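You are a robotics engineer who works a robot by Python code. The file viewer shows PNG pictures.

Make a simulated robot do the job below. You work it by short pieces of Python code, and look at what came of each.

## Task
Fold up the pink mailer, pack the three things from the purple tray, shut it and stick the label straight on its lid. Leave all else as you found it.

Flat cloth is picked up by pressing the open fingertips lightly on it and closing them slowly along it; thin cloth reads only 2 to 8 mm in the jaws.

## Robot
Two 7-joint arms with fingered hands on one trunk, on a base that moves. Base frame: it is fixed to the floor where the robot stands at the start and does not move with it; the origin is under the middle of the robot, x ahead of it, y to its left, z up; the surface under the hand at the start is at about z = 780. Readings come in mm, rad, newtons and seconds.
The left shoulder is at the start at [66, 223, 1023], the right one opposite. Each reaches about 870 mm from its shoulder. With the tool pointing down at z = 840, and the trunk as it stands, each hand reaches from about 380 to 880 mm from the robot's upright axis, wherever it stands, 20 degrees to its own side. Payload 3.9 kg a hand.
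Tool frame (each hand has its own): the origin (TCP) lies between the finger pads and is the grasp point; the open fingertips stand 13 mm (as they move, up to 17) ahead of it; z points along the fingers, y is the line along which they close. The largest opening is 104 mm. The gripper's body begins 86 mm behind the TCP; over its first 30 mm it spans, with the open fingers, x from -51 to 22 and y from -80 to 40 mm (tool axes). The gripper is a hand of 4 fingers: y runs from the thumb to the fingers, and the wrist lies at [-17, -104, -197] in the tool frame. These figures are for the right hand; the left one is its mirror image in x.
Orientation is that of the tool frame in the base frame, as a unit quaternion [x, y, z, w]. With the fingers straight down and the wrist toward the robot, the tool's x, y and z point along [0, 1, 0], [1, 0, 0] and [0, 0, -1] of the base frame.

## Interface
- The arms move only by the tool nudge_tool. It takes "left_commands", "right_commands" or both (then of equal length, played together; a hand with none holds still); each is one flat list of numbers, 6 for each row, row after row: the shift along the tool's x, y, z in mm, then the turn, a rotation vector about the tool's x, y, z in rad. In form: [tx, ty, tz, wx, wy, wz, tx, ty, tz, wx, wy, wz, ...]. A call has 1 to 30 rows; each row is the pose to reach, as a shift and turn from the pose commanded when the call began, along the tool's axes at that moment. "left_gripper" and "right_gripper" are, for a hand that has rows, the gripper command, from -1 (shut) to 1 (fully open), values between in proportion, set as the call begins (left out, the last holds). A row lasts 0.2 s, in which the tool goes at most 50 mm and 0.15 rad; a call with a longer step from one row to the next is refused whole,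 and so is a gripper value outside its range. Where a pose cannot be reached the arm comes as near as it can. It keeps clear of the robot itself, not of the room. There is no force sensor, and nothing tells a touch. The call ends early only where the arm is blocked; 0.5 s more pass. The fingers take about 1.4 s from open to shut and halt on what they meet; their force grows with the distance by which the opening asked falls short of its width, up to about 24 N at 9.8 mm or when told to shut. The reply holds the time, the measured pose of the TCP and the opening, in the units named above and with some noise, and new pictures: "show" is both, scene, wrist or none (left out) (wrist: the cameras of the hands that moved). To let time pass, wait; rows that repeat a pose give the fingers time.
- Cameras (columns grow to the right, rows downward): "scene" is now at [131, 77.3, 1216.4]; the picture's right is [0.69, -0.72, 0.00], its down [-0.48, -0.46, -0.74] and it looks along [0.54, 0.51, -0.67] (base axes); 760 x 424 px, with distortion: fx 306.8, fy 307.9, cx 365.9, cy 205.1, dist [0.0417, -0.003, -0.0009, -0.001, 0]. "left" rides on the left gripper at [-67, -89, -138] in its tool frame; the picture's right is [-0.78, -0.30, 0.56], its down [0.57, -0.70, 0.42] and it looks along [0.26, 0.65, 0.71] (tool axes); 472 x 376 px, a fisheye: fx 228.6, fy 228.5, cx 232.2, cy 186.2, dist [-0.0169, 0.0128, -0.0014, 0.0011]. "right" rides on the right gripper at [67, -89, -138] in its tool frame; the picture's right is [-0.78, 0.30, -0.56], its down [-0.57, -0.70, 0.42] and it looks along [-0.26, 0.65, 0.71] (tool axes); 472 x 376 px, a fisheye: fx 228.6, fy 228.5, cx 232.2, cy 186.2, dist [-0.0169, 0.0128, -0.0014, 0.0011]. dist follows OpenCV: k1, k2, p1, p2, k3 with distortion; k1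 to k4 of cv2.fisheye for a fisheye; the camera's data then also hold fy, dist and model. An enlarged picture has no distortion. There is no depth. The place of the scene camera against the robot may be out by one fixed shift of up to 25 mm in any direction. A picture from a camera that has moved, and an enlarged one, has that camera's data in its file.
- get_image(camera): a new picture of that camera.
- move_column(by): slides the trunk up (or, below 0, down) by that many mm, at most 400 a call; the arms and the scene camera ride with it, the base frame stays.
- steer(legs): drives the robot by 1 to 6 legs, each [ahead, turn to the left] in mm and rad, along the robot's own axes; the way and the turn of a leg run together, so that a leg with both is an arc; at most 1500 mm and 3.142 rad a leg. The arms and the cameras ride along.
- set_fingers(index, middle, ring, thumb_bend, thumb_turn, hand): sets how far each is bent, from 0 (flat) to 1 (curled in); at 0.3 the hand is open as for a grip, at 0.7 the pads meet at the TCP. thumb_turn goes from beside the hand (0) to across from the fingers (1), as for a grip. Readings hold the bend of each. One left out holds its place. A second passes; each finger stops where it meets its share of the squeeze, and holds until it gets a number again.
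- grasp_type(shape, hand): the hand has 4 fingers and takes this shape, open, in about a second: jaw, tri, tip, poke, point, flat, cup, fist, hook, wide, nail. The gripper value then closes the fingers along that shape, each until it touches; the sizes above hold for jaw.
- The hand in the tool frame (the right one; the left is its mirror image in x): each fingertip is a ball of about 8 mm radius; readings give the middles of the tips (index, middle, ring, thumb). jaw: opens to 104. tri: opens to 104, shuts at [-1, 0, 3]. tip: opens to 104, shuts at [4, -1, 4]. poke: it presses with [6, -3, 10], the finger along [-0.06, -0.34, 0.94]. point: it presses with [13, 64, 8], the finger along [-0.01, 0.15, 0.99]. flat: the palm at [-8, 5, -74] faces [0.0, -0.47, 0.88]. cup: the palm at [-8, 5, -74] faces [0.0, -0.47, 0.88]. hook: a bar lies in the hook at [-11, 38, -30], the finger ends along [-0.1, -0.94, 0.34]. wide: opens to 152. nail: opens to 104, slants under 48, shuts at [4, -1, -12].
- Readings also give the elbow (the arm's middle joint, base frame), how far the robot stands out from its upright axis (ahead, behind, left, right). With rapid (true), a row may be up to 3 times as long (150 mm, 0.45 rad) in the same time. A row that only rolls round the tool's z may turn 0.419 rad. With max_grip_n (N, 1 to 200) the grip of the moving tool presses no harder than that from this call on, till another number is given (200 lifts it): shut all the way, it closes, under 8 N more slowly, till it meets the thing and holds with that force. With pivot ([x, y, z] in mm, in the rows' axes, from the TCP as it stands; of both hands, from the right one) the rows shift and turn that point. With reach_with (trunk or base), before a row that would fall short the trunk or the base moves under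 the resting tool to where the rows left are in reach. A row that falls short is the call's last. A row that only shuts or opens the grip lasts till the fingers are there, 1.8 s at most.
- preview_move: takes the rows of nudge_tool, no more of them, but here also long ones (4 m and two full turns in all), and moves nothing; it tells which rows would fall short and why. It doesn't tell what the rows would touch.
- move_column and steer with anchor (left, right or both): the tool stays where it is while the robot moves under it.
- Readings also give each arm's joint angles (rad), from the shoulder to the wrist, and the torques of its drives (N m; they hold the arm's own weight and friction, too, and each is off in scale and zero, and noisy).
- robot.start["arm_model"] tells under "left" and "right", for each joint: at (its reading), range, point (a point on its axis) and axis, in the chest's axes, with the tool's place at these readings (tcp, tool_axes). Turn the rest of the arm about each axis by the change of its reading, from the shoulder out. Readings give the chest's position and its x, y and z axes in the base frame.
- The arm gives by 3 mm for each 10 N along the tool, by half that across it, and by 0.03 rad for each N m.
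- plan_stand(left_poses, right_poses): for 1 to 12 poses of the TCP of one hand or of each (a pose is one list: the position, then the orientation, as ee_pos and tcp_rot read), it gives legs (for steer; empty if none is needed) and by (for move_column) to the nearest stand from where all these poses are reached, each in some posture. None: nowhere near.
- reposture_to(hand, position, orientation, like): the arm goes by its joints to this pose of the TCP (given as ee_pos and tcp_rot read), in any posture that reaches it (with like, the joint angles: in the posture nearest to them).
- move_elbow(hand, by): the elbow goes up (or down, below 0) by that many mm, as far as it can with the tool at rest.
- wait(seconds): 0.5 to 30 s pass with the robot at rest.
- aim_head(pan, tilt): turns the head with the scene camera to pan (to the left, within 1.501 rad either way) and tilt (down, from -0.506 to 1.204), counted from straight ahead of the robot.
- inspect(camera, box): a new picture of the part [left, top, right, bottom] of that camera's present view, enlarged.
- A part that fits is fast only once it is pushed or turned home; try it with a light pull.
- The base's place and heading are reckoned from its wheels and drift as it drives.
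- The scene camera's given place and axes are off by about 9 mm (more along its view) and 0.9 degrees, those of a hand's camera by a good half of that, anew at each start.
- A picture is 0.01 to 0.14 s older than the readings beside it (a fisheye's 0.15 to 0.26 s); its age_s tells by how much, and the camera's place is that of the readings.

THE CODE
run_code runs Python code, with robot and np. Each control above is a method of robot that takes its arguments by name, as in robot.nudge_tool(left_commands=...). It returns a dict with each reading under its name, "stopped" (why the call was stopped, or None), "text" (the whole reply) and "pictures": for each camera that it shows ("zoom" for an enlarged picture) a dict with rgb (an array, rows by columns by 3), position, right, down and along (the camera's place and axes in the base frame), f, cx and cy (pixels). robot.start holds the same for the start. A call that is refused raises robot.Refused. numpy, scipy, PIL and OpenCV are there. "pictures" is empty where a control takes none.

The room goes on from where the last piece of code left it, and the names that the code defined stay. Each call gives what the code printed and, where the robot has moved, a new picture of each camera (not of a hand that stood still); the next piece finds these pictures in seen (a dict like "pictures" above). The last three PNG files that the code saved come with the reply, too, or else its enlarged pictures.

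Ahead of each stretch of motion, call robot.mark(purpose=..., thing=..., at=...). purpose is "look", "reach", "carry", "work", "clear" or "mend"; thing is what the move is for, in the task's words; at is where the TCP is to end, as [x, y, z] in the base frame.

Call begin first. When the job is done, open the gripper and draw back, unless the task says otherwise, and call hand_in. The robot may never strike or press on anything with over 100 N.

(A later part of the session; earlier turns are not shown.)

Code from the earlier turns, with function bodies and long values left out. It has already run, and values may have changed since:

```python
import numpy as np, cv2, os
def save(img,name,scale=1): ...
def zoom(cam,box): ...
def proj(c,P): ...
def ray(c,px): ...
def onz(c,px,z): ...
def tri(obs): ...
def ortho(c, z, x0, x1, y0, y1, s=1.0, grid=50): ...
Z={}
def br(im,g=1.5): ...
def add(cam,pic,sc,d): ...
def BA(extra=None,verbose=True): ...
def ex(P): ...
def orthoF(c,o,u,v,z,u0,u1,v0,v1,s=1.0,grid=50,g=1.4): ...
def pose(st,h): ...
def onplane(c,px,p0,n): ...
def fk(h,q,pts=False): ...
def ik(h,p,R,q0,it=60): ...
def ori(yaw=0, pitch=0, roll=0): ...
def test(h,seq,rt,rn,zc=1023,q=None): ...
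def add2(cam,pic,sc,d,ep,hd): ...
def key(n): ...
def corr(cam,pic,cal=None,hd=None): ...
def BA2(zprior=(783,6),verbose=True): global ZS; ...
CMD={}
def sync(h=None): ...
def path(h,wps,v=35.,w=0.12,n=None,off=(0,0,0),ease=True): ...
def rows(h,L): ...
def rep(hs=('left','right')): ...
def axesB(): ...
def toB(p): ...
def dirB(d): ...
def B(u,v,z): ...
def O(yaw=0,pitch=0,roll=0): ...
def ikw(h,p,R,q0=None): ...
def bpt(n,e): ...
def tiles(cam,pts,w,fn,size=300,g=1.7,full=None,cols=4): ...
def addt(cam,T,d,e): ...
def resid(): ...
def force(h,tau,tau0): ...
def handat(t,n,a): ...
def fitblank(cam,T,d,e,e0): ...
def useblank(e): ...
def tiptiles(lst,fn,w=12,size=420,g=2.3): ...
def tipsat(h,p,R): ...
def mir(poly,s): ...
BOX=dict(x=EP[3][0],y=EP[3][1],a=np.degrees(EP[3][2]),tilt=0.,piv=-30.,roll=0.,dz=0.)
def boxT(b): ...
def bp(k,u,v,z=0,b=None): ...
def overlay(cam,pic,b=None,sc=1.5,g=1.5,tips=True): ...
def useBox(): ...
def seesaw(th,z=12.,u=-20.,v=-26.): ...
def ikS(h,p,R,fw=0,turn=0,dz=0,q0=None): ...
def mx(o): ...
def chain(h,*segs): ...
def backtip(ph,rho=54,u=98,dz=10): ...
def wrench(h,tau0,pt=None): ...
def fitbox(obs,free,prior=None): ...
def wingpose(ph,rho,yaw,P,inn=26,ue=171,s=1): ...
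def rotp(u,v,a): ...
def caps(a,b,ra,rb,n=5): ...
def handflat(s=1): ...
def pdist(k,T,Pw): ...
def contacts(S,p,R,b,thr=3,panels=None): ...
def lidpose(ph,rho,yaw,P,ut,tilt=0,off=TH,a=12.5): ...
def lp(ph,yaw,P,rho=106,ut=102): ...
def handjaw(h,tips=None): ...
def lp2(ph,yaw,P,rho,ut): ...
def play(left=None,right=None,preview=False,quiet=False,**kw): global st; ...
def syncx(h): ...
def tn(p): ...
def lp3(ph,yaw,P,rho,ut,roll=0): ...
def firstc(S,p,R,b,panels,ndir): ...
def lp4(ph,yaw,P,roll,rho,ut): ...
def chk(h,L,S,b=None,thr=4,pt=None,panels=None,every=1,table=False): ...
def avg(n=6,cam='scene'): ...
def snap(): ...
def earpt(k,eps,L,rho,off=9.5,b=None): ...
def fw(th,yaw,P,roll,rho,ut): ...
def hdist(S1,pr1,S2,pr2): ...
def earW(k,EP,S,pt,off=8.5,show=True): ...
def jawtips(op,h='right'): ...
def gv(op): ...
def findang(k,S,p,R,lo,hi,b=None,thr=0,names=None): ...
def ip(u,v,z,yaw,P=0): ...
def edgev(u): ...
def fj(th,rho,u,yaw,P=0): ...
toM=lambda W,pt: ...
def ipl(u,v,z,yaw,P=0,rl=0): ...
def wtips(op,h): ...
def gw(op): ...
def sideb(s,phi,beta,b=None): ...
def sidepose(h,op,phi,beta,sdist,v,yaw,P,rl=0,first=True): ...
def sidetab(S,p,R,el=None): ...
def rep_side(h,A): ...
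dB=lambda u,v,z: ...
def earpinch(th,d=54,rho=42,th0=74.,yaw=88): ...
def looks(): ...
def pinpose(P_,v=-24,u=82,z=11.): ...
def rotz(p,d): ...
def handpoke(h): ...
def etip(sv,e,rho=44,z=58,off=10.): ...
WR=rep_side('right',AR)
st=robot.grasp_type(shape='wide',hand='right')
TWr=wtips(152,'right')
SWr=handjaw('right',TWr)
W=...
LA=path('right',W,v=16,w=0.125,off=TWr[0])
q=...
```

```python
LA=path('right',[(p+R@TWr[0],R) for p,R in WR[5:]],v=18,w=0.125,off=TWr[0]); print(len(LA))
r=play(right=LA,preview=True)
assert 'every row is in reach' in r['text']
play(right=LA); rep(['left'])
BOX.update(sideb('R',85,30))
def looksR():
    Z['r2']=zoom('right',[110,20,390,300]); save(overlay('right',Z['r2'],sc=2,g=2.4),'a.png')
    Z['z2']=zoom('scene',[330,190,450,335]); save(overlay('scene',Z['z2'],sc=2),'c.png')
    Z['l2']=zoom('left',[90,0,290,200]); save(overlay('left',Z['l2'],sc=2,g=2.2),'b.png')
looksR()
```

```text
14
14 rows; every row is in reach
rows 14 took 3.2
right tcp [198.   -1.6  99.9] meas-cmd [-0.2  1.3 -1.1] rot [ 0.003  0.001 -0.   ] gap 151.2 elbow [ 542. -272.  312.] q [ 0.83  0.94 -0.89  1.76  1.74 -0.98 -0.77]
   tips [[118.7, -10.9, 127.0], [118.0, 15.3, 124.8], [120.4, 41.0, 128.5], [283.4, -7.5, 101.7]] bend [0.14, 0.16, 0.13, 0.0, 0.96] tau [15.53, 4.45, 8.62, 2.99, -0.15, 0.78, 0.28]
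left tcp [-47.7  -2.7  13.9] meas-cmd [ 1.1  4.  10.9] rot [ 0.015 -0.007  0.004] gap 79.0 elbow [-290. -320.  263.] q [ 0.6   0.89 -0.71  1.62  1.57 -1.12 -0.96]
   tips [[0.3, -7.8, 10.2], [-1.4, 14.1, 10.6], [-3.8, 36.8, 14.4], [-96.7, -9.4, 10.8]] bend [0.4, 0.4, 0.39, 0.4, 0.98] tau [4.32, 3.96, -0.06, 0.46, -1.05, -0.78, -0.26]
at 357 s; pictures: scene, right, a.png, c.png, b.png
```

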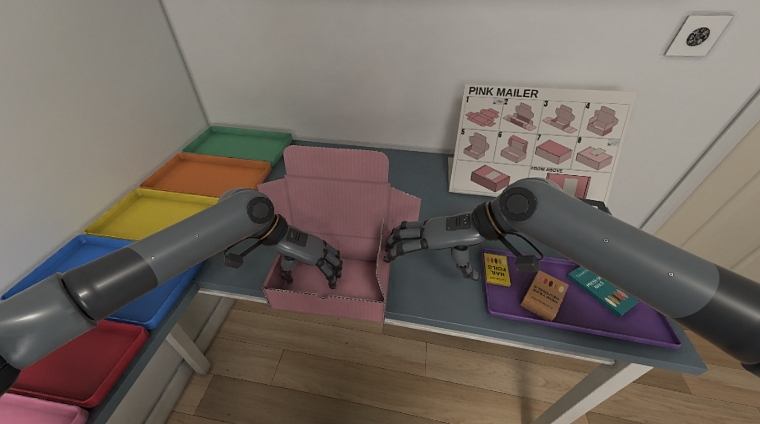

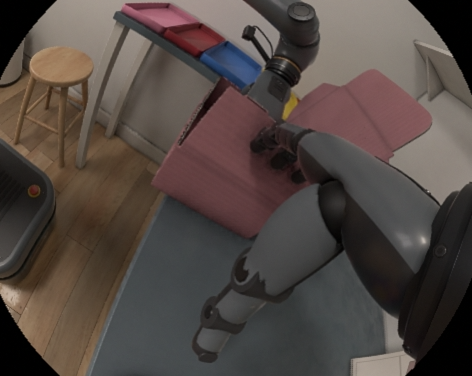

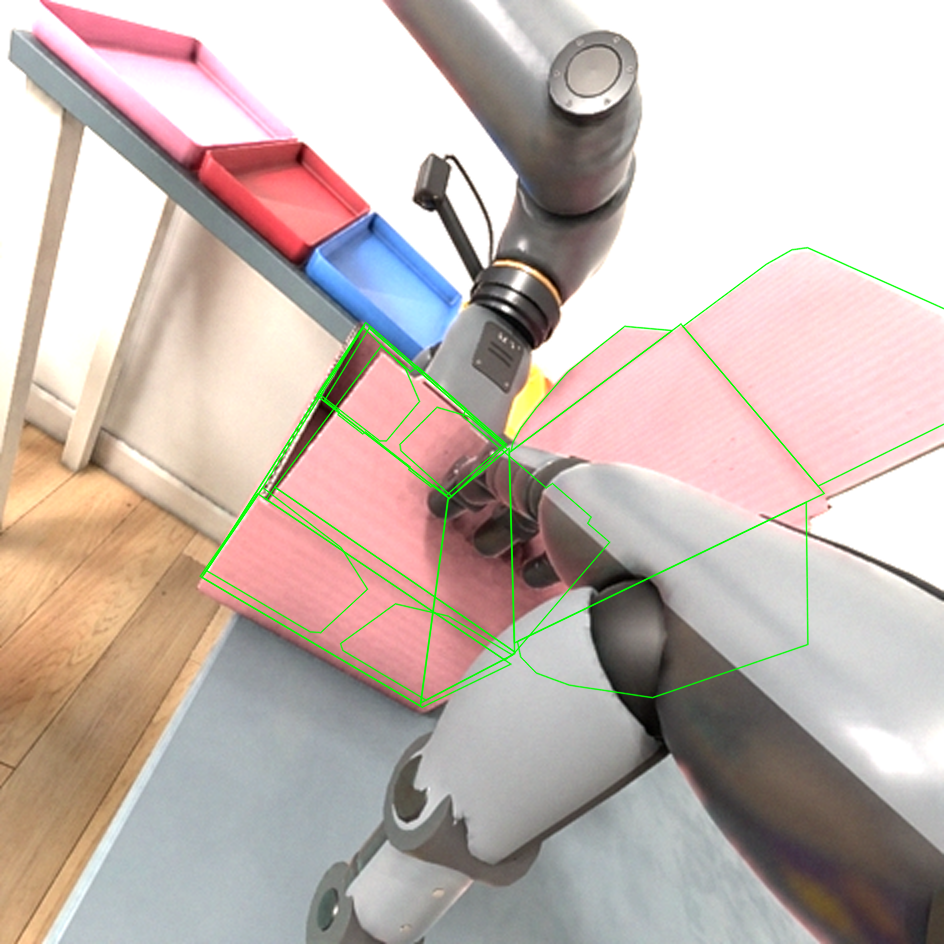

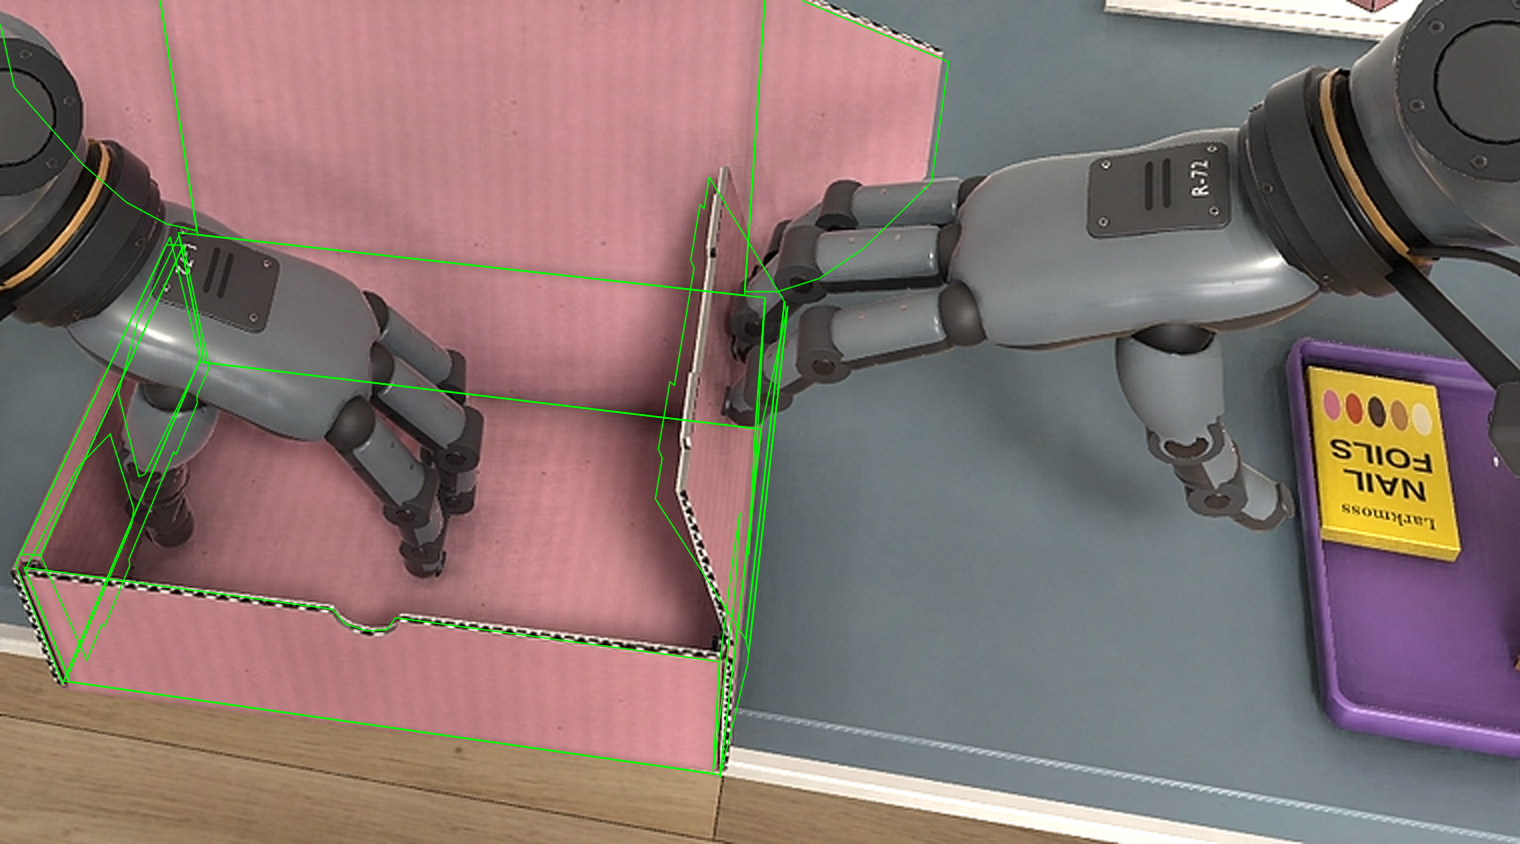

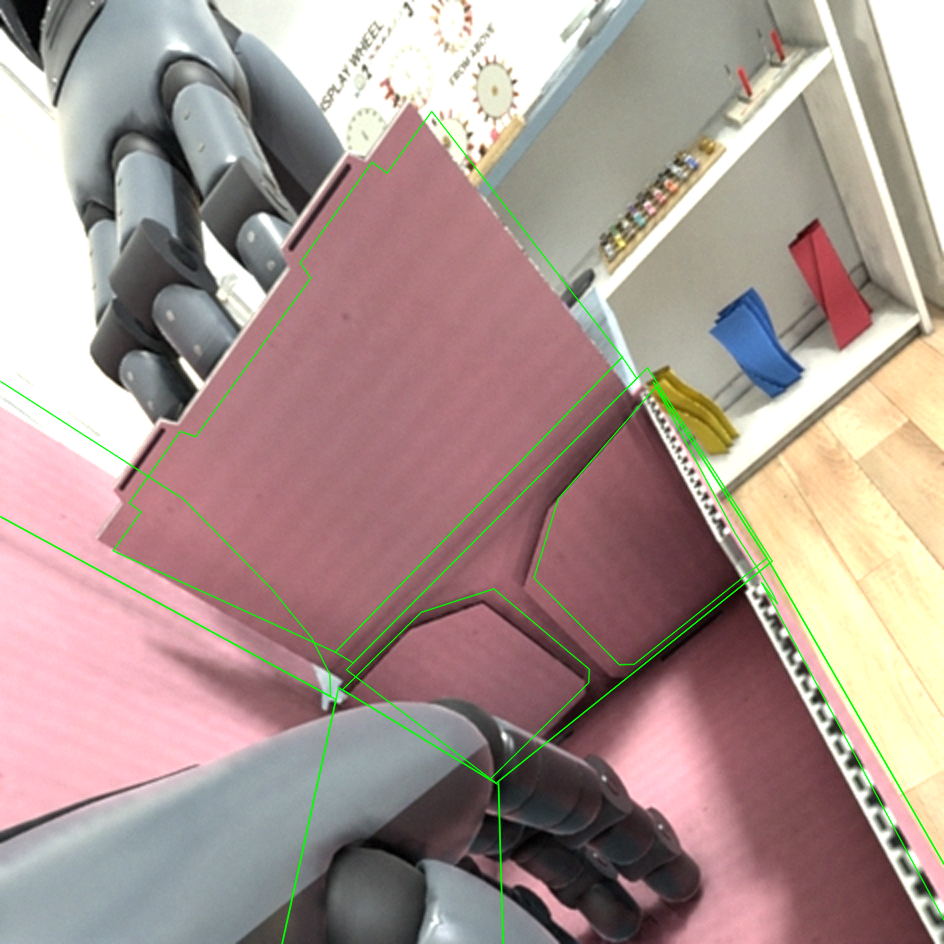

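```python
BOX.update(sideb('R',90,14)); BOX.update(eBR=90.,eFR=91.)
A3=[(116,90,17,45,-10,88,-11),(100,90,22,45,-9,89,-14),(84,90,28,45,-8,90,-17),(68,90,35,45,-7,90,-20),(52,90,43,45,-6,90,-23),(48,90,53,45,-5,90,-26),(48,90,64,45,-5,90,-28),(48,90,76,44,-5,90,-28),(48,90,88,43,-5,90,-25),(48,90,100,43,-5,90,-21),(48,90,111,44,-5,90,-17),(48,90,121,47,-5,90,-13),(48,90,130,52,-5,90,-9),(48,90,137,57,-5,90,-5)]
W3R=rep_side('right',A3)
print([np.round(np.linalg.norm(a[0]-b[0])) for a,b in zip([CMD['right']]+W3R[:-1],W3R)])
r=play(right=W3R,preview=True)
```

```text
(116, 90, 17) idx [115 -10 130] th [245  -2 106] e0 [ 0.7  0.8 -0.7  1.7  1.7 -1.1 -0.8] el [ 523 -276  276] tab 96 oh 111 ('middle', 'iR', [243, 14, -11]) {'index-iR': 0.0, 'ring-iR': 3.1}
(100, 90, 22) idx [111  -9 130] th [224   1 104] e0 [ 0.7  0.7 -0.6  1.7  1.7 -1.2 -0.8] el [ 509 -278  258] tab 94 oh 107 ('middle', 'iR', [243, 14, -12]) {'index-iR': 0.2, 'ring-iR': 2.7}
(84, 90, 28) idx [106  -8 129] th [202   3 101] e0 [ 0.7  0.7 -0.6  1.7  1.7 -1.2 -0.9] el [ 498 -279  246] tab 92 oh 102 ('middle', 'iR', [243, 14, -12]) {'index-iR': 0.6, 'ring-iR': 2.8}
(68, 90, 35) idx [100  -7 127] th [180   3 100] e0 [ 0.7  0.6 -0.6  1.7  1.6 -1.2 -0.9] el [ 487 -281  235] tab 91 oh 97 ('middle', 'iR', [244, 14, -12]) {'index-iR': 0.5, 'ring-iR': 3.3}
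(52, 90, 43) idx [ 93  -6 124] th [157   3  99] e0 [ 0.6  0.6 -0.5  1.6  1.6 -1.2 -0.9] el [ 476 -284  224] tab 90 oh 90 ('middle', 'iR', [244, 14, -11]) {'index-iR': 0.5, 'ring-iR': 3.7}
(48, 90, 53) idx [ 86  -5 120] th [145   4  93] e0 [ 0.6  0.5 -0.5  1.6  1.6 -1.2 -1. ] el [ 465 -288  213] tab 83 oh 81 ('middle', 'iR', [244, 15, -11]) {'index-iR': 0.5, 'ring-iR': 3.9}
(48, 90, 64) idx [ 79  -5 113] th [137   4  84] e0 [ 0.6  0.5 -0.5  1.6  1.6 -1.2 -1. ] el [ 457 -292  205] tab 75 oh 71 ('middle', 'iR', [244, 15, -11]) {'index-iR': 0.5, 'ring-iR': 4.0}
(48, 90, 76) idx [ 74  -5 105] th [132   4  76] e0 [ 0.6  0.5 -0.5  1.6  1.6 -1.1 -1. ] el [ 452 -292  202] tab 66 oh 63 ('middle', 'iR', [243, 15, -12]) {'index-iR': 0.4, 'ring-iR': 3.9, 'thumb-oR': 1.0, 'thumb-tR': 2.1}
(48, 90, 88) idx [70 -5 95] th [130   4  69] e0 [ 0.6  0.5 -0.5  1.6  1.6 -1.1 -1. ] el [ 452 -287  207] tab 60 oh 55 ('middle', 'iR', [242, 15, -12]) {'index-iR': 0.4, 'ring-iR': 3.7, 'thumb-oR': -0.9, 'thumb-eBR': 4.1, 'thumb-tR': 3.9}
(48, 90, 100) idx [68 -5 86] th [129   4  64] e0 [ 0.7  0.5 -0.6  1.6  1.6 -1.1 -0.9] el [ 454 -279  216] tab 54 oh 48 ('middle', 'iR', [242, 15, -11]) {'index-iR': 0.4, 'ring-iR': 3.4, 'thumb-oR': -1.6, 'thumb-tR': 5.5, 'thumb-eBR': 1.8}
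(48, 90, 111) idx [67 -5 76] th [129   4  59] e0 [ 0.7  0.5 -0.7  1.6  1.5 -1.1 -0.9] el [ 455 -271  225] tab 49 oh 43 ('middle', 'iR', [243, 15, -12]) {'index-iR': 0.4, 'ring-iR': 3.2, 'thumb-oR': -1.5, 'thumb-eFR': 5.8, 'thumb-eBR': 1.7}
(48, 90, 121) idx [65 -5 66] th [129   4  53] e0 [ 0.7  0.5 -0.7  1.5  1.5 -1.1 -0.8] el [ 455 -262  235] tab 44 oh 39 ('middle', 'iR', [246, 15, -12]) {'index-iR': 0.3, 'ring-iR': 2.9, 'thumb-oR': -1.8, 'thumb-eBR': 1.3, 'thumb-eFR': 5.5}
(48, 90, 130) idx [64 -5 55] th [128   4  47] e0 [ 0.8  0.5 -0.8  1.5  1.5 -1.1 -0.8] el [ 452 -253  244] tab 37 oh 35 ('middle', 'iR', [251, 15, -12]) {'index-iR': 0.3, 'ring-iR': 2.6, 'thumb-oR': -2.4, 'thumb-eBR': 0.7, 'thumb-eFR': 5.0}
(48, 90, 137) idx [64 -5 46] th [128   4  42] e0 [ 0.8  0.5 -0.9  1.5  1.5 -1.1 -0.7] el [ 449 -245  254] tab 32 oh 30 ('middle', 'iR', [256, 15, -11]) {'index-iR': 0.3, 'ring-iR': 2.5, 'thumb-oR': -2.2, 'thumb-eBR': 0.7, 'thumb-eFR': 5.2}
[np.float64(25.0), np.float64(12.0), np.float64(13.0), np.float64(13.0), np.float64(14.0), np.float64(11.0), np.float64(11.0), np.float64(10.0), np.float64(8.0), np.float64(8.0), np.float64(7.0), np.float64(8.0), np.float64(9.0), np.float64(7.0)]
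14 rows; every row is in reach
at 357 s; pictures: scene
```

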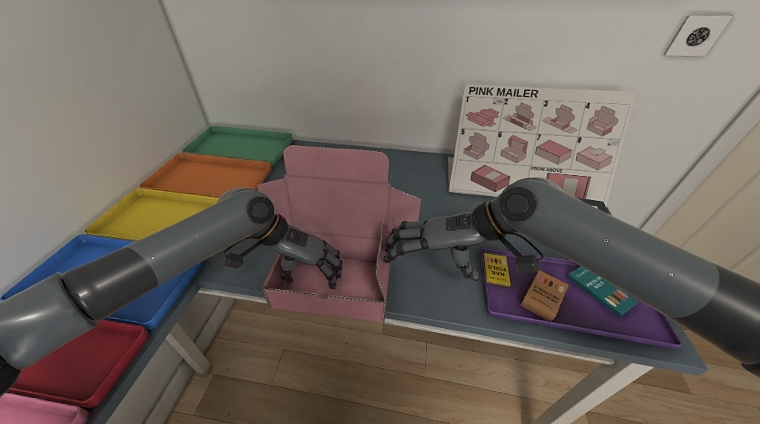

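```python
W3s=[(p+dB(3 if i>=6 else 0.5*i,0,0),R) for i,(p,R) in enumerate(W3R)]
robot.mark(purpose='work',thing='right inner wall of the pink mailer',at=[float(x) for x in B(115.5,3,24)])
play(right=W3s[:11],right_gripper=gw(48)); rep(['left'])
BOX.update(sideb('R',90,111)); looksR()
```

```text
rows 11 took 2.6
right tcp [103.8   5.   72.5] meas-cmd [ 1.2  0.7 -1.4] rot [-0.004 -0.004 -0.002] gap 46.7 elbow [ 481. -246.  277.] q [ 0.87  0.69 -0.93  1.56  1.79 -0.9  -0.91]
   tips [[71.0, -4.9, 78.2], [73.2, 15.6, 76.9], [73.7, 37.8, 81.5], [133.9, 5.0, 60.1]] bend [0.5, 0.52, 0.51, 0.52, 1.0] tau [14.3, 2.98, 7.03, 3.73, -0.35, 0.45, 0.2]
left tcp [-47.7  -2.7  13.9] meas-cmd [ 1.1  4.  10.9] rot [ 0.015 -0.007  0.004] gap 79.0 elbow [-287. -322.  259.] q [ 0.6   0.89 -0.71  1.62  1.57 -1.13 -0.96]
   tips [[0.3, -7.8, 10.2], [-1.4, 14.1, 10.6], [-3.8, 36.8, 14.4], [-96.7, -9.4, 10.8]] bend [0.39, 0.4, 0.39, 0.4, 0.98] tau [5.01, 4.11, 0.21, 0.23, -1.21, -0.9, -0.26]
at 359 s; pictures: scene, right, a.png, c.png, b.png
```

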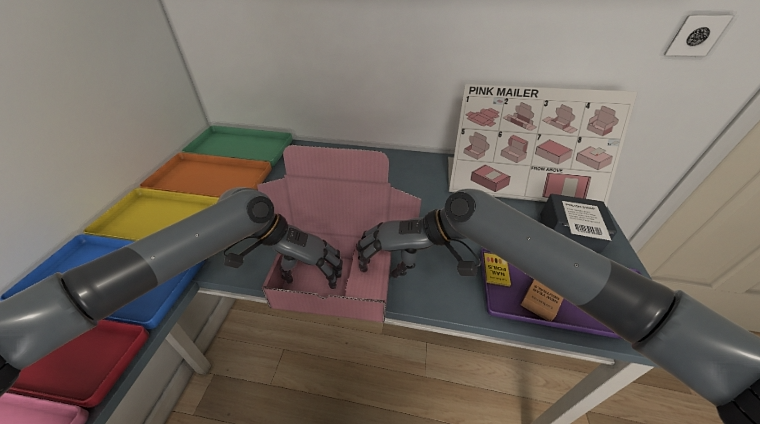

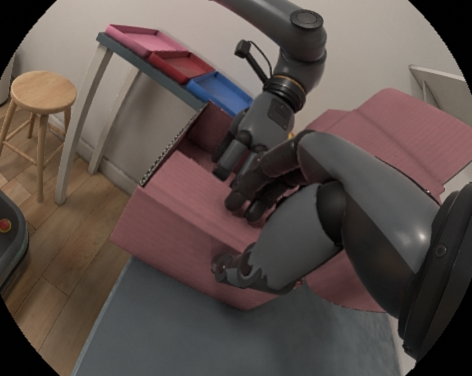

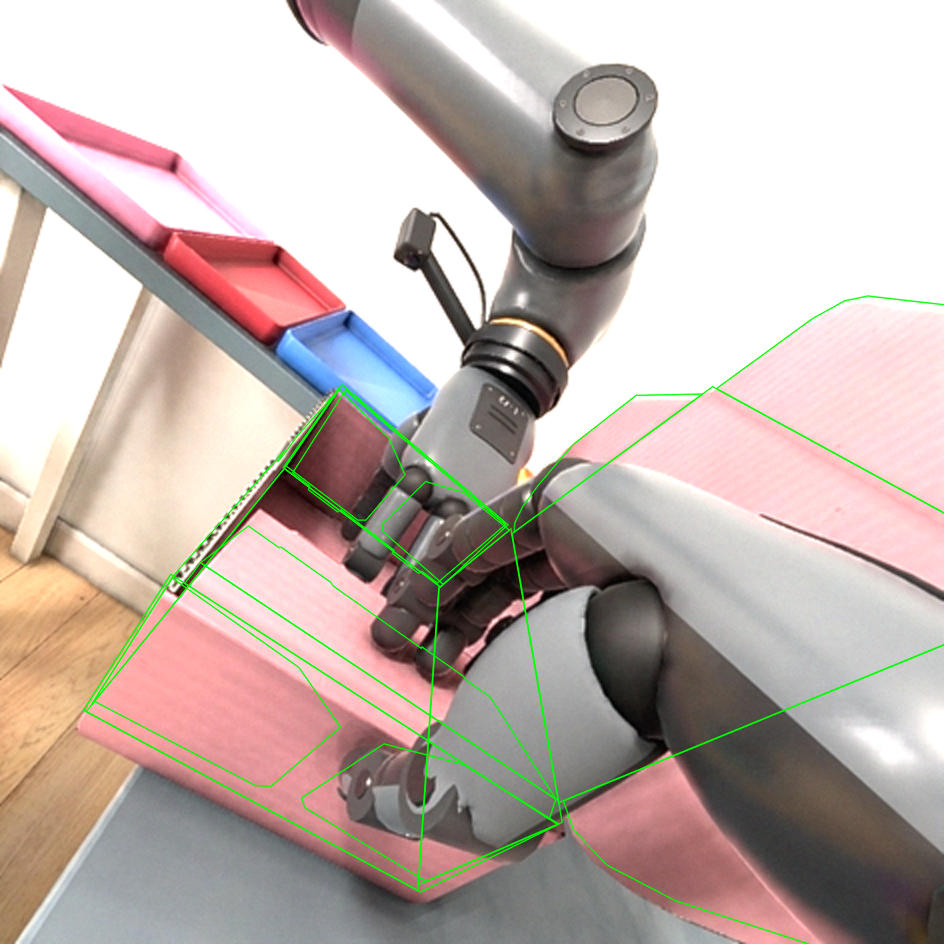

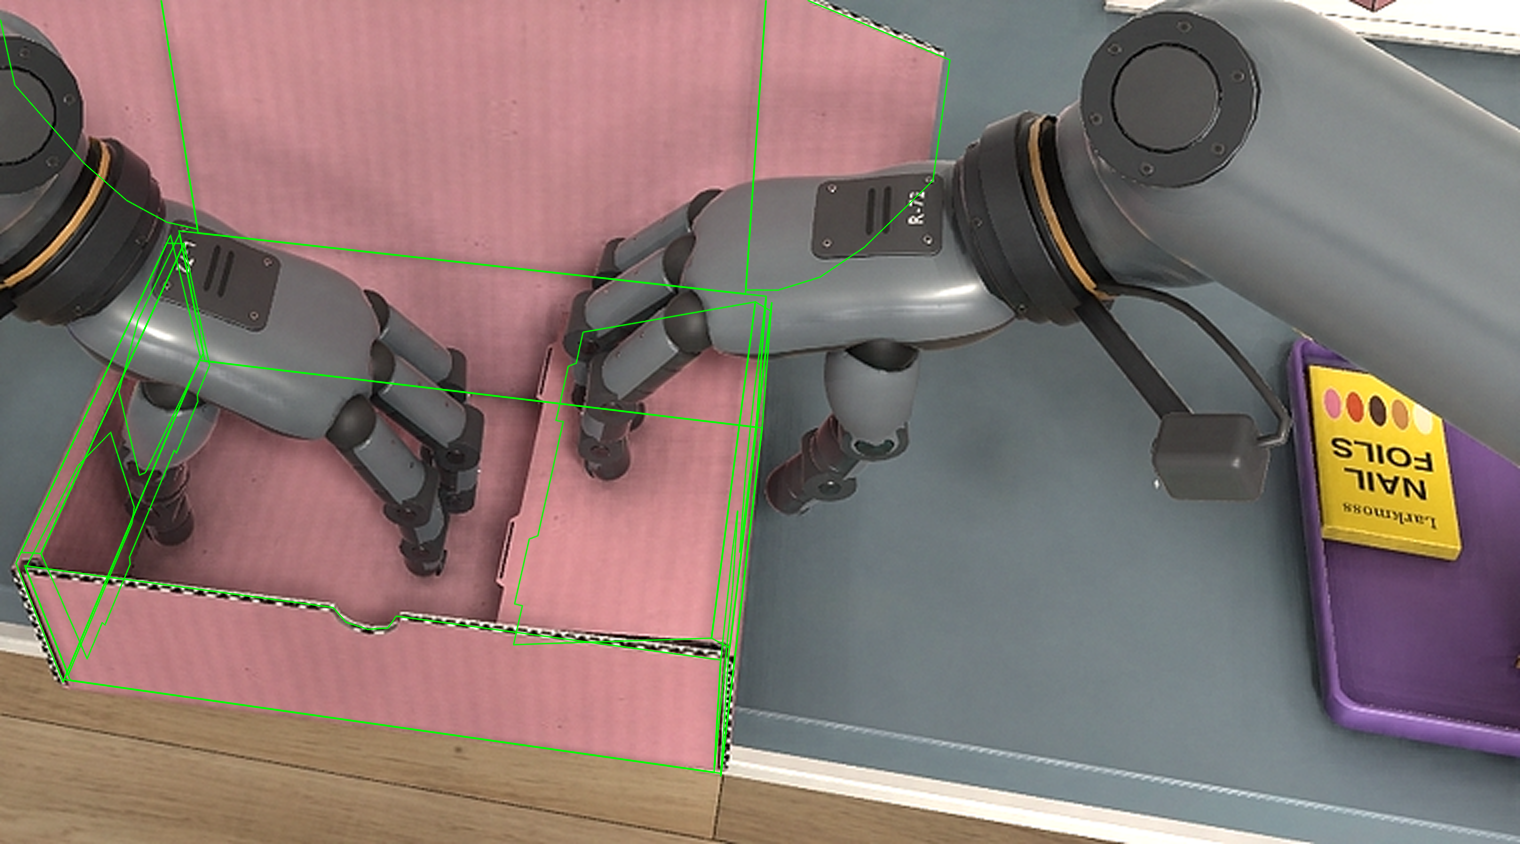

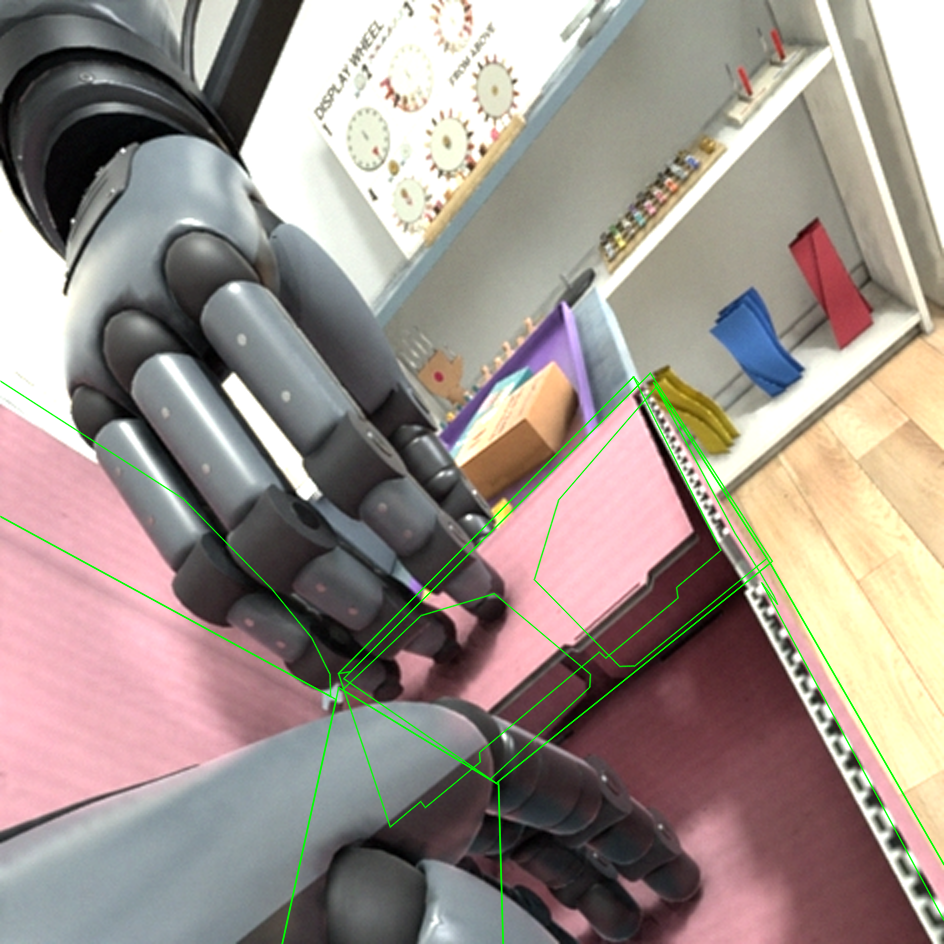

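```python
LA=[(p+dB(1,0,0),R) for p,R in W3R[11:]]
play(right=LA)
Rz_=O(90,0)
LB=[(B(108,4,35),O(90,-3)),(B(114,4,28),O(90,-1)),(B(115,4,25),Rz_),(B(115,4,25),Rz_),(B(115,4,25),Rz_)]
play(right=LB,right_gripper=-1,max_grip_n=9); rep(['left'])
BOX.update(oR=90.,tR=70.,iR=108.)
Z['r2']=zoom('right',[120,130,240,250]); save(br(Z['r2']['rgb'],2.4),'a.png',2)
Z['z2']=zoom('scene',[360,270,400,325]); save(br(Z['z2']['rgb'],2.2),'c.png',2)
Z['l2']=zoom('left',[190,70,270,150]); save(br(Z['l2']['rgb'],3),'b.png',2)
```

```text
rows 3 took 1.1
right tcp [96.3  5.9 51. ] meas-cmd [-1.1  1.6  0.6] rot [-0.002  0.002 -0.003] gap 48.7 elbow [ 459. -224.  289.] q [ 0.97  0.64 -1.07  1.53  1.61 -0.93 -0.73]
   tips [[65.7, -4.8, 49.0], [63.0, 16.9, 50.1], [65.1, 38.6, 53.8], [128.3, 5.9, 44.9]] bend [0.52, 0.5, 0.51, 0.52, 1.0] tau [15.22, 4.49, 7.46, 2.9, -0.6, 0.39, 0.22]
rows 5 took 1.5
right tcp [115.2   4.8  26. ] meas-cmd [0.2 0.8 1. ] rot [-0.    -0.002  0.   ] gap 31.3 elbow [ 459. -224.  291.] q [ 0.99  0.64 -1.14  1.5   1.57 -0.94 -0.71]
   tips [[84.9, -6.0, 21.2], [83.7, 15.6, 22.2], [86.2, 36.9, 25.7], [130.8, 5.0, 23.4]] bend [0.52, 0.51, 0.53, 0.65, 1.0] tau [15.17, 3.65, 7.57, 2.12, -0.59, 0.2, 0.19]
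left tcp [-47.7  -2.7  13.9] meas-cmd [ 1.1  4.  10.9] rot [ 0.015 -0.007  0.004] gap 79.1 elbow [-288. -322.  262.] q [ 0.6   0.89 -0.71  1.62  1.57 -1.12 -0.96]
   tips [[0.3, -7.8, 10.2], [-1.4, 14.1, 10.6], [-3.8, 36.8, 14.4], [-96.7, -9.4, 10.8]] bend [0.39, 0.4, 0.39, 0.4, 0.98] tau [4.69, 4.74, -0.05, 0.09, -1.12, -0.86, -0.31]
at 362 s; pictures: scene, right, a.png, c.png, b.png
```

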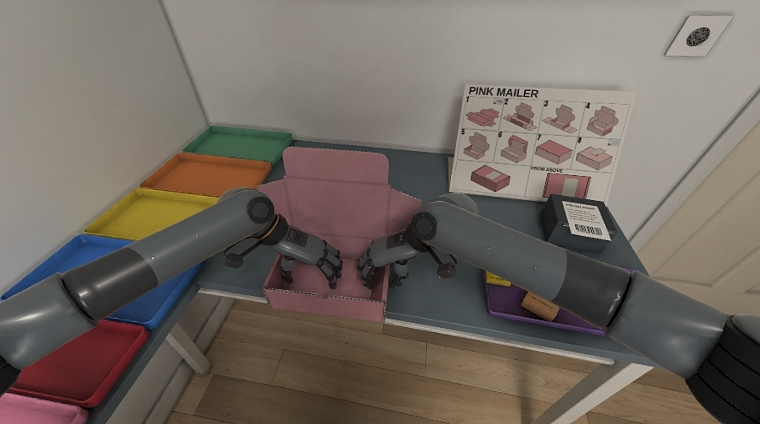

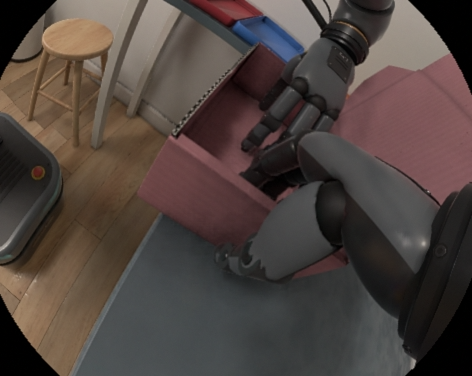

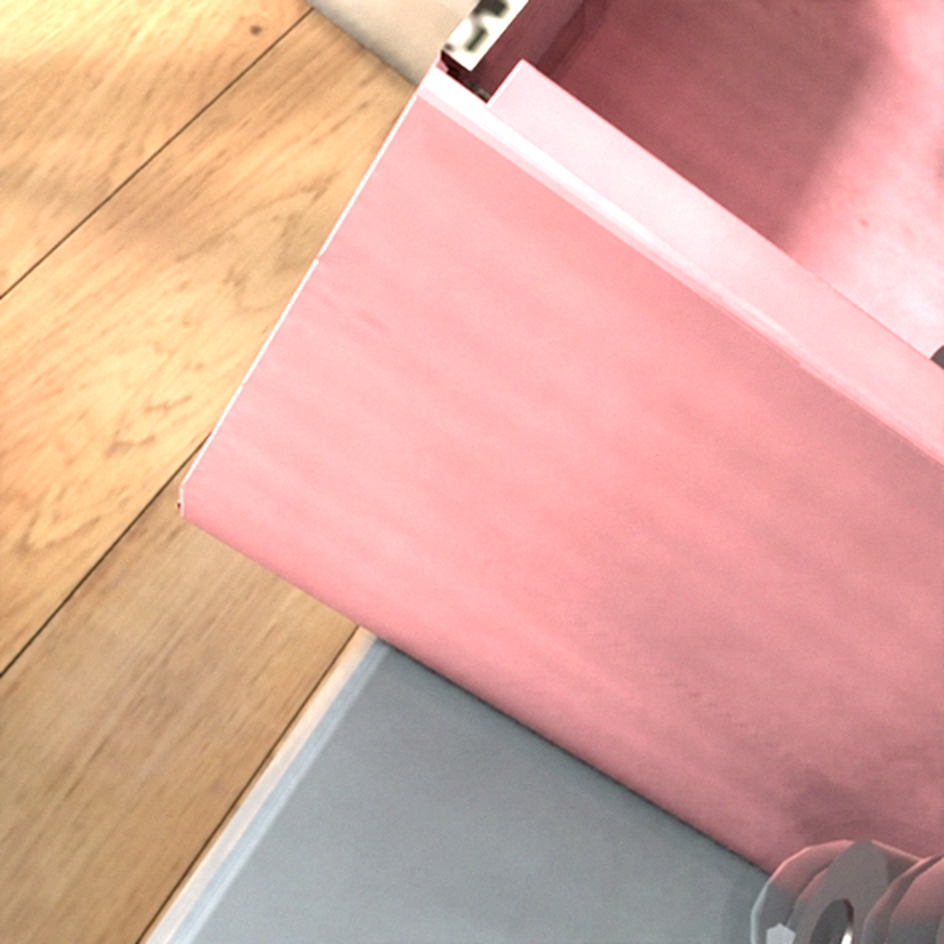

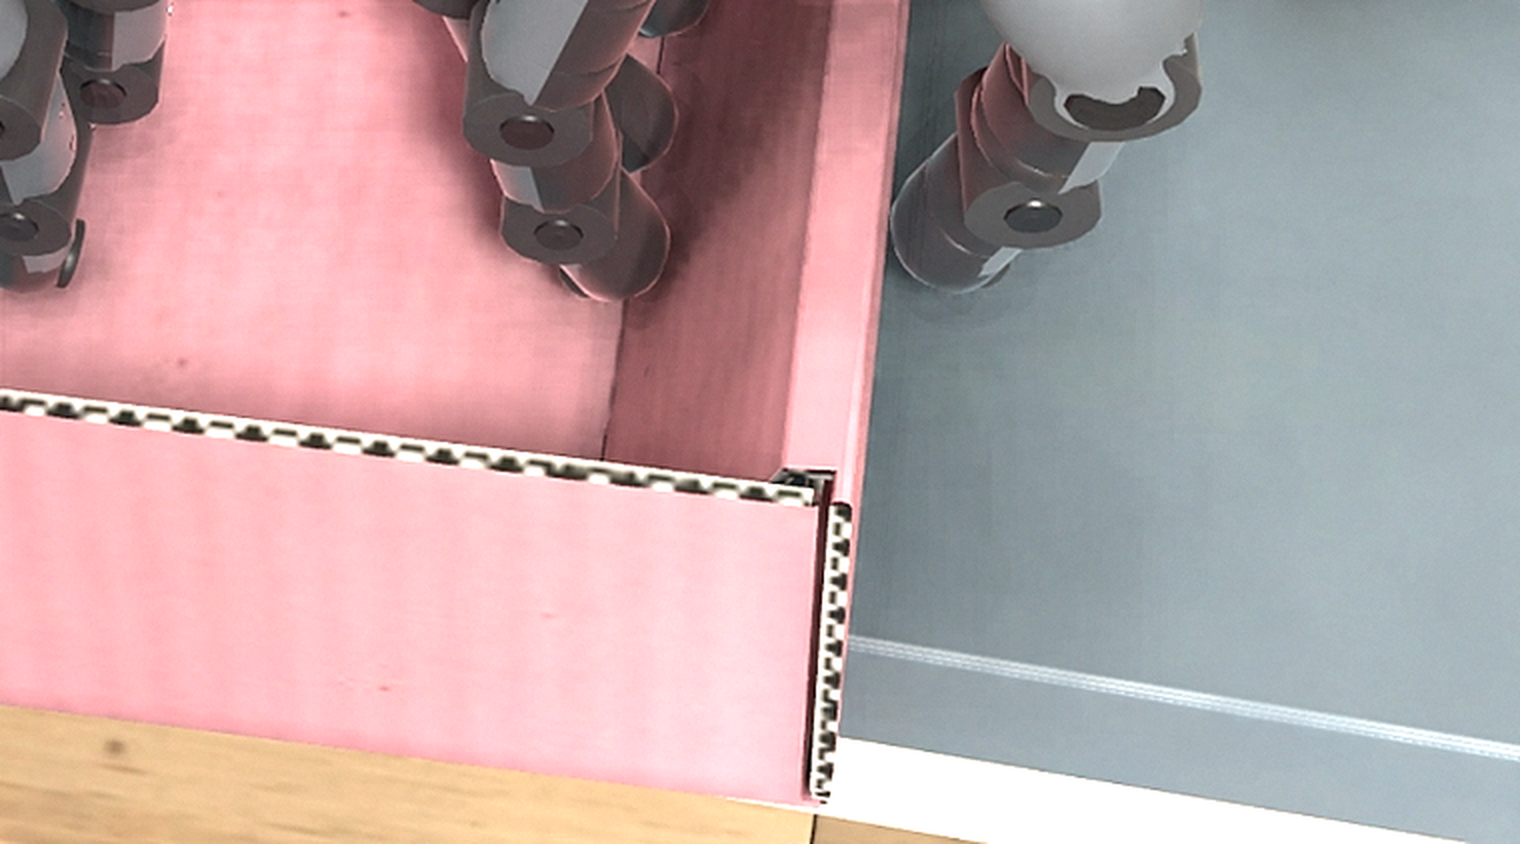

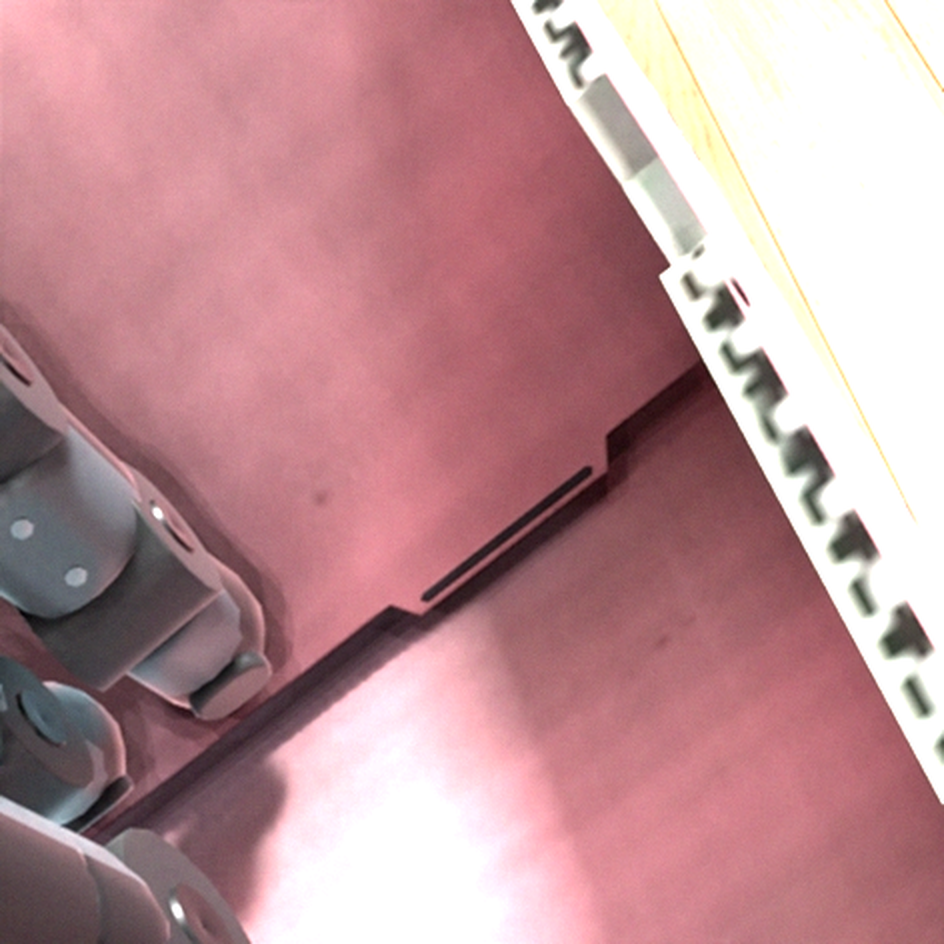

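```python
pc,Rc=CMD['right']
play(right=[(pc+dB(0,0,0),Rc)]*5,right_gripper=-1,max_grip_n=16)
Z['r2']=zoom('right',[120,130,240,250]); save(br(Z['r2']['rgb'],2.4),'a.png',2)
Z['z2']=zoom('scene',[360,270,400,325]); save(br(Z['z2']['rgb'],2.2),'c.png',2)
Z['l2']=zoom('left',[190,70,270,150]); save(br(Z['l2']['rgb'],3),'b.png',2)
```

```text
rows 5 took 1.2
right tcp [116.3   3.8  26.4] meas-cmd [ 1.3 -0.2  1.4] rot [-0.002 -0.002  0.   ] gap 27.0 elbow [ 458. -224.  292.] q [ 0.99  0.64 -1.14  1.5   1.57 -0.94 -0.71]
   tips [[89.5, -4.7, 21.4], [88.5, 14.7, 23.3], [88.7, 36.1, 26.5], [126.6, 4.0, 24.4]] bend [0.56, 0.55, 0.55, 0.67, 1.0] tau [17.18, 1.64, 9.11, 3.76, -0.29, 1.0, 0.16]
at 363 s; pictures: scene, right, a.png, c.png, b.png
```

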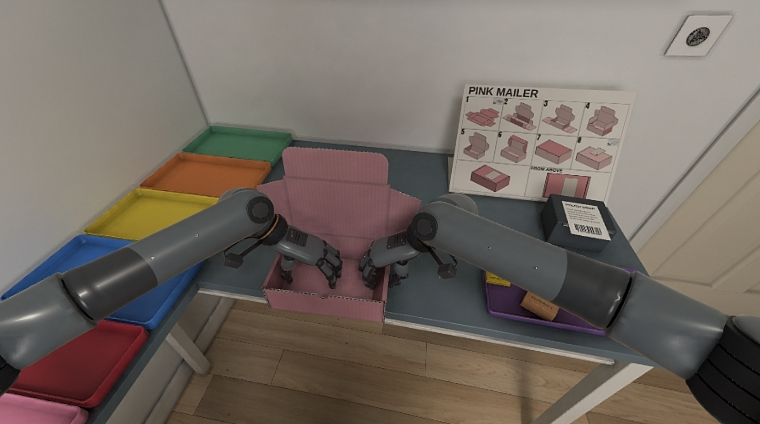

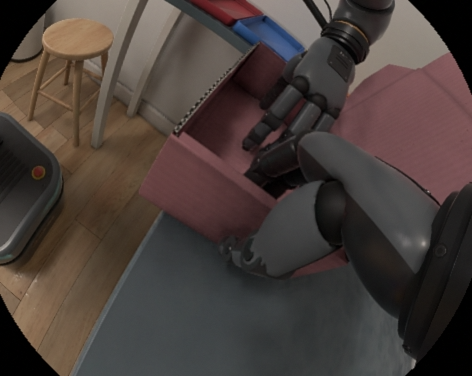

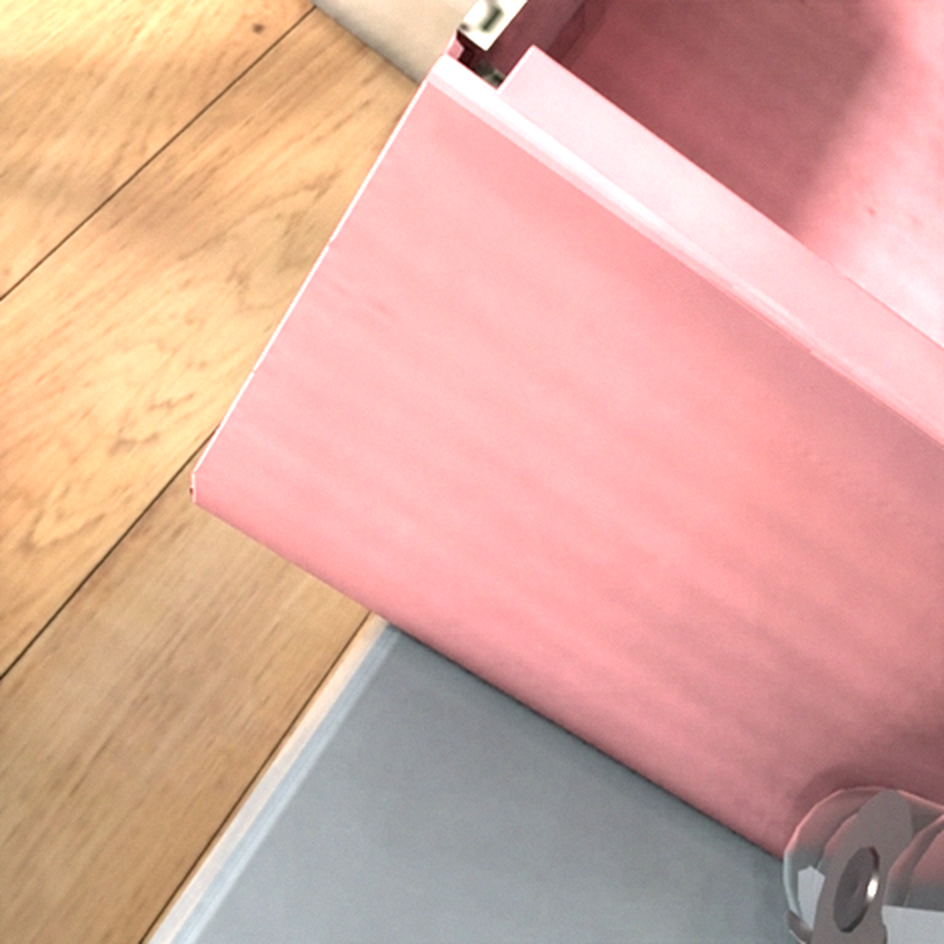

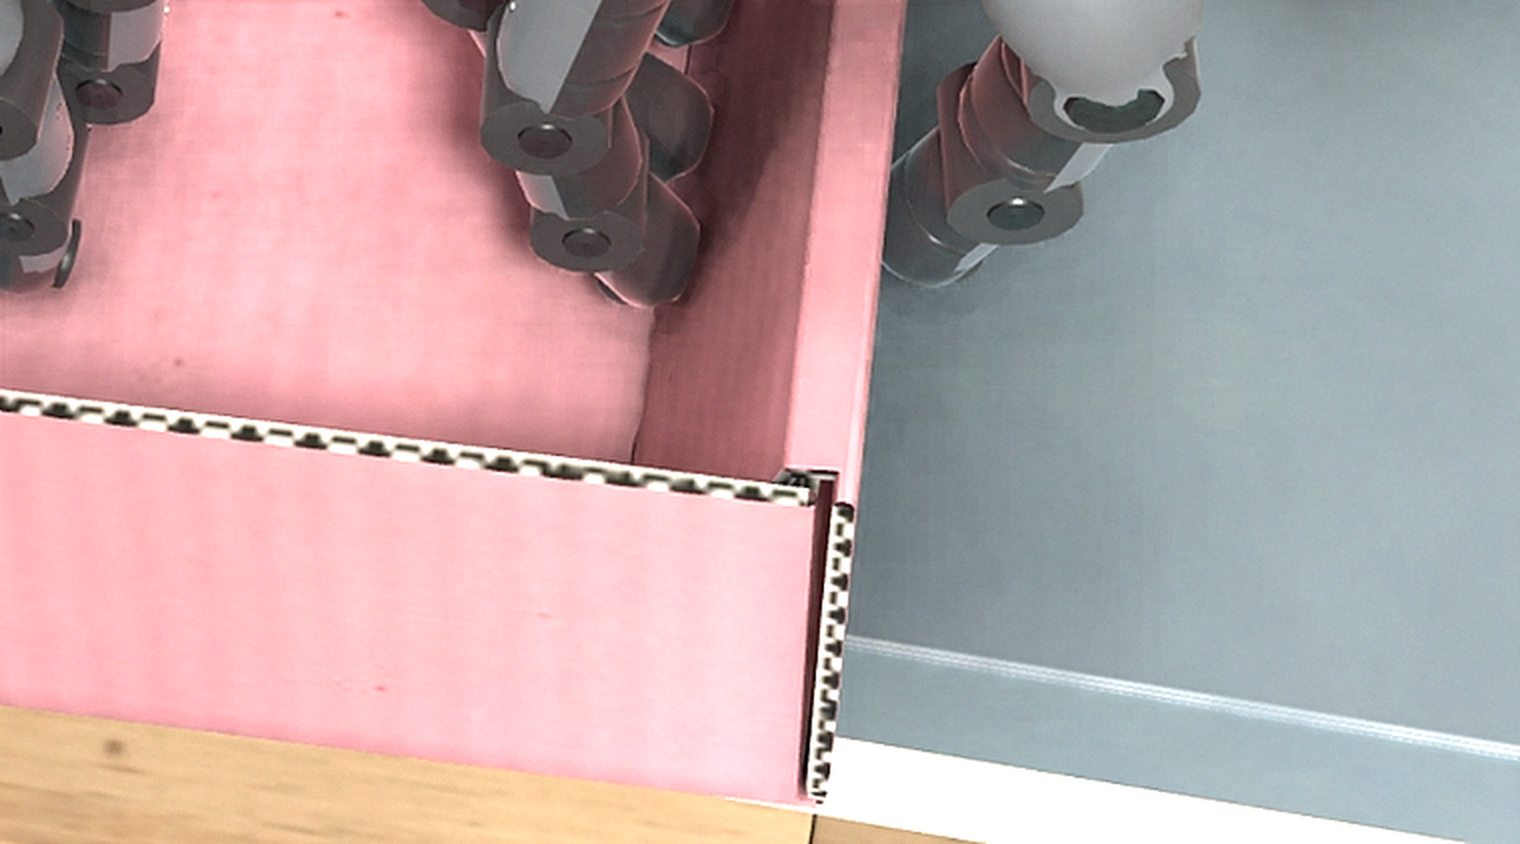

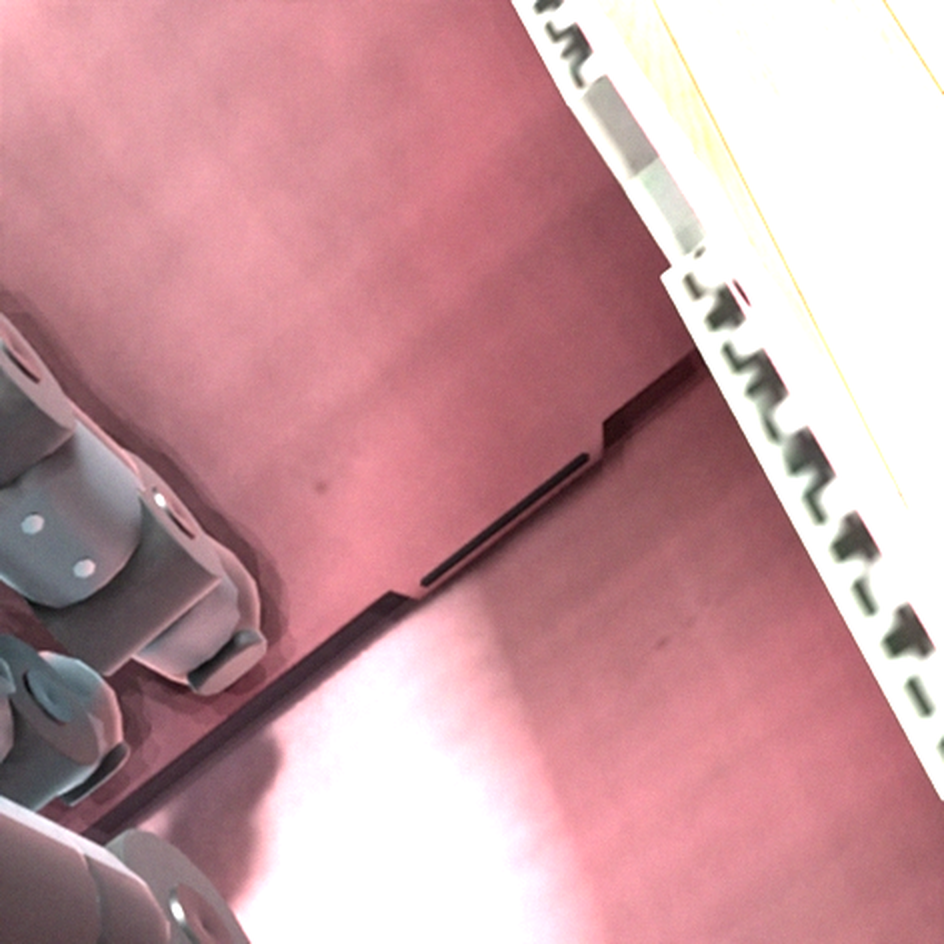

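```python
pc,Rc=CMD['right']
play(right=[(pc+dB(0,0,1),Rc)]+[(pc+dB(0,0,2),Rc)]*5,right_gripper=-1,max_grip_n=200); print(st['text'][:50])
Z['r2']=zoom('right',[120,130,240,250]); save(br(Z['r2']['rgb'],2.4),'a.png',2)
Z['z2']=zoom('scene',[360,270,400,325]); save(br(Z['z2']['rgb'],2.2),'c.png',2)
Z['l2']=zoom('left',[190,70,270,150]); save(br(Z['l2']['rgb'],3),'b.png',2)
```

```text
rows 6 took 1.4
right tcp [119.7   5.5  24. ] meas-cmd [ 4.7  1.5 -3. ] rot [-0.003 -0.008  0.   ] gap 21.9 elbow [ 457. -230.  294.] q [ 0.98  0.64 -1.14  1.5   1.57 -0.95 -0.71]
   tips [[98.9, -3.6, 21.1], [96.9, 16.2, 21.8], [97.1, 36.4, 23.0], [127.0, 5.5, 22.5]] bend [0.61, 0.59, 0.59, 0.64, 1.0] tau [19.09, -1.19, 10.64, 6.62, 0.41, 2.08, 0.37]
time_s: 364.5
left_ee_pos: [237.7, 497.1, 794.1]
l
at 365 s; pictures: scene, right, a.png, c.png, b.png
```

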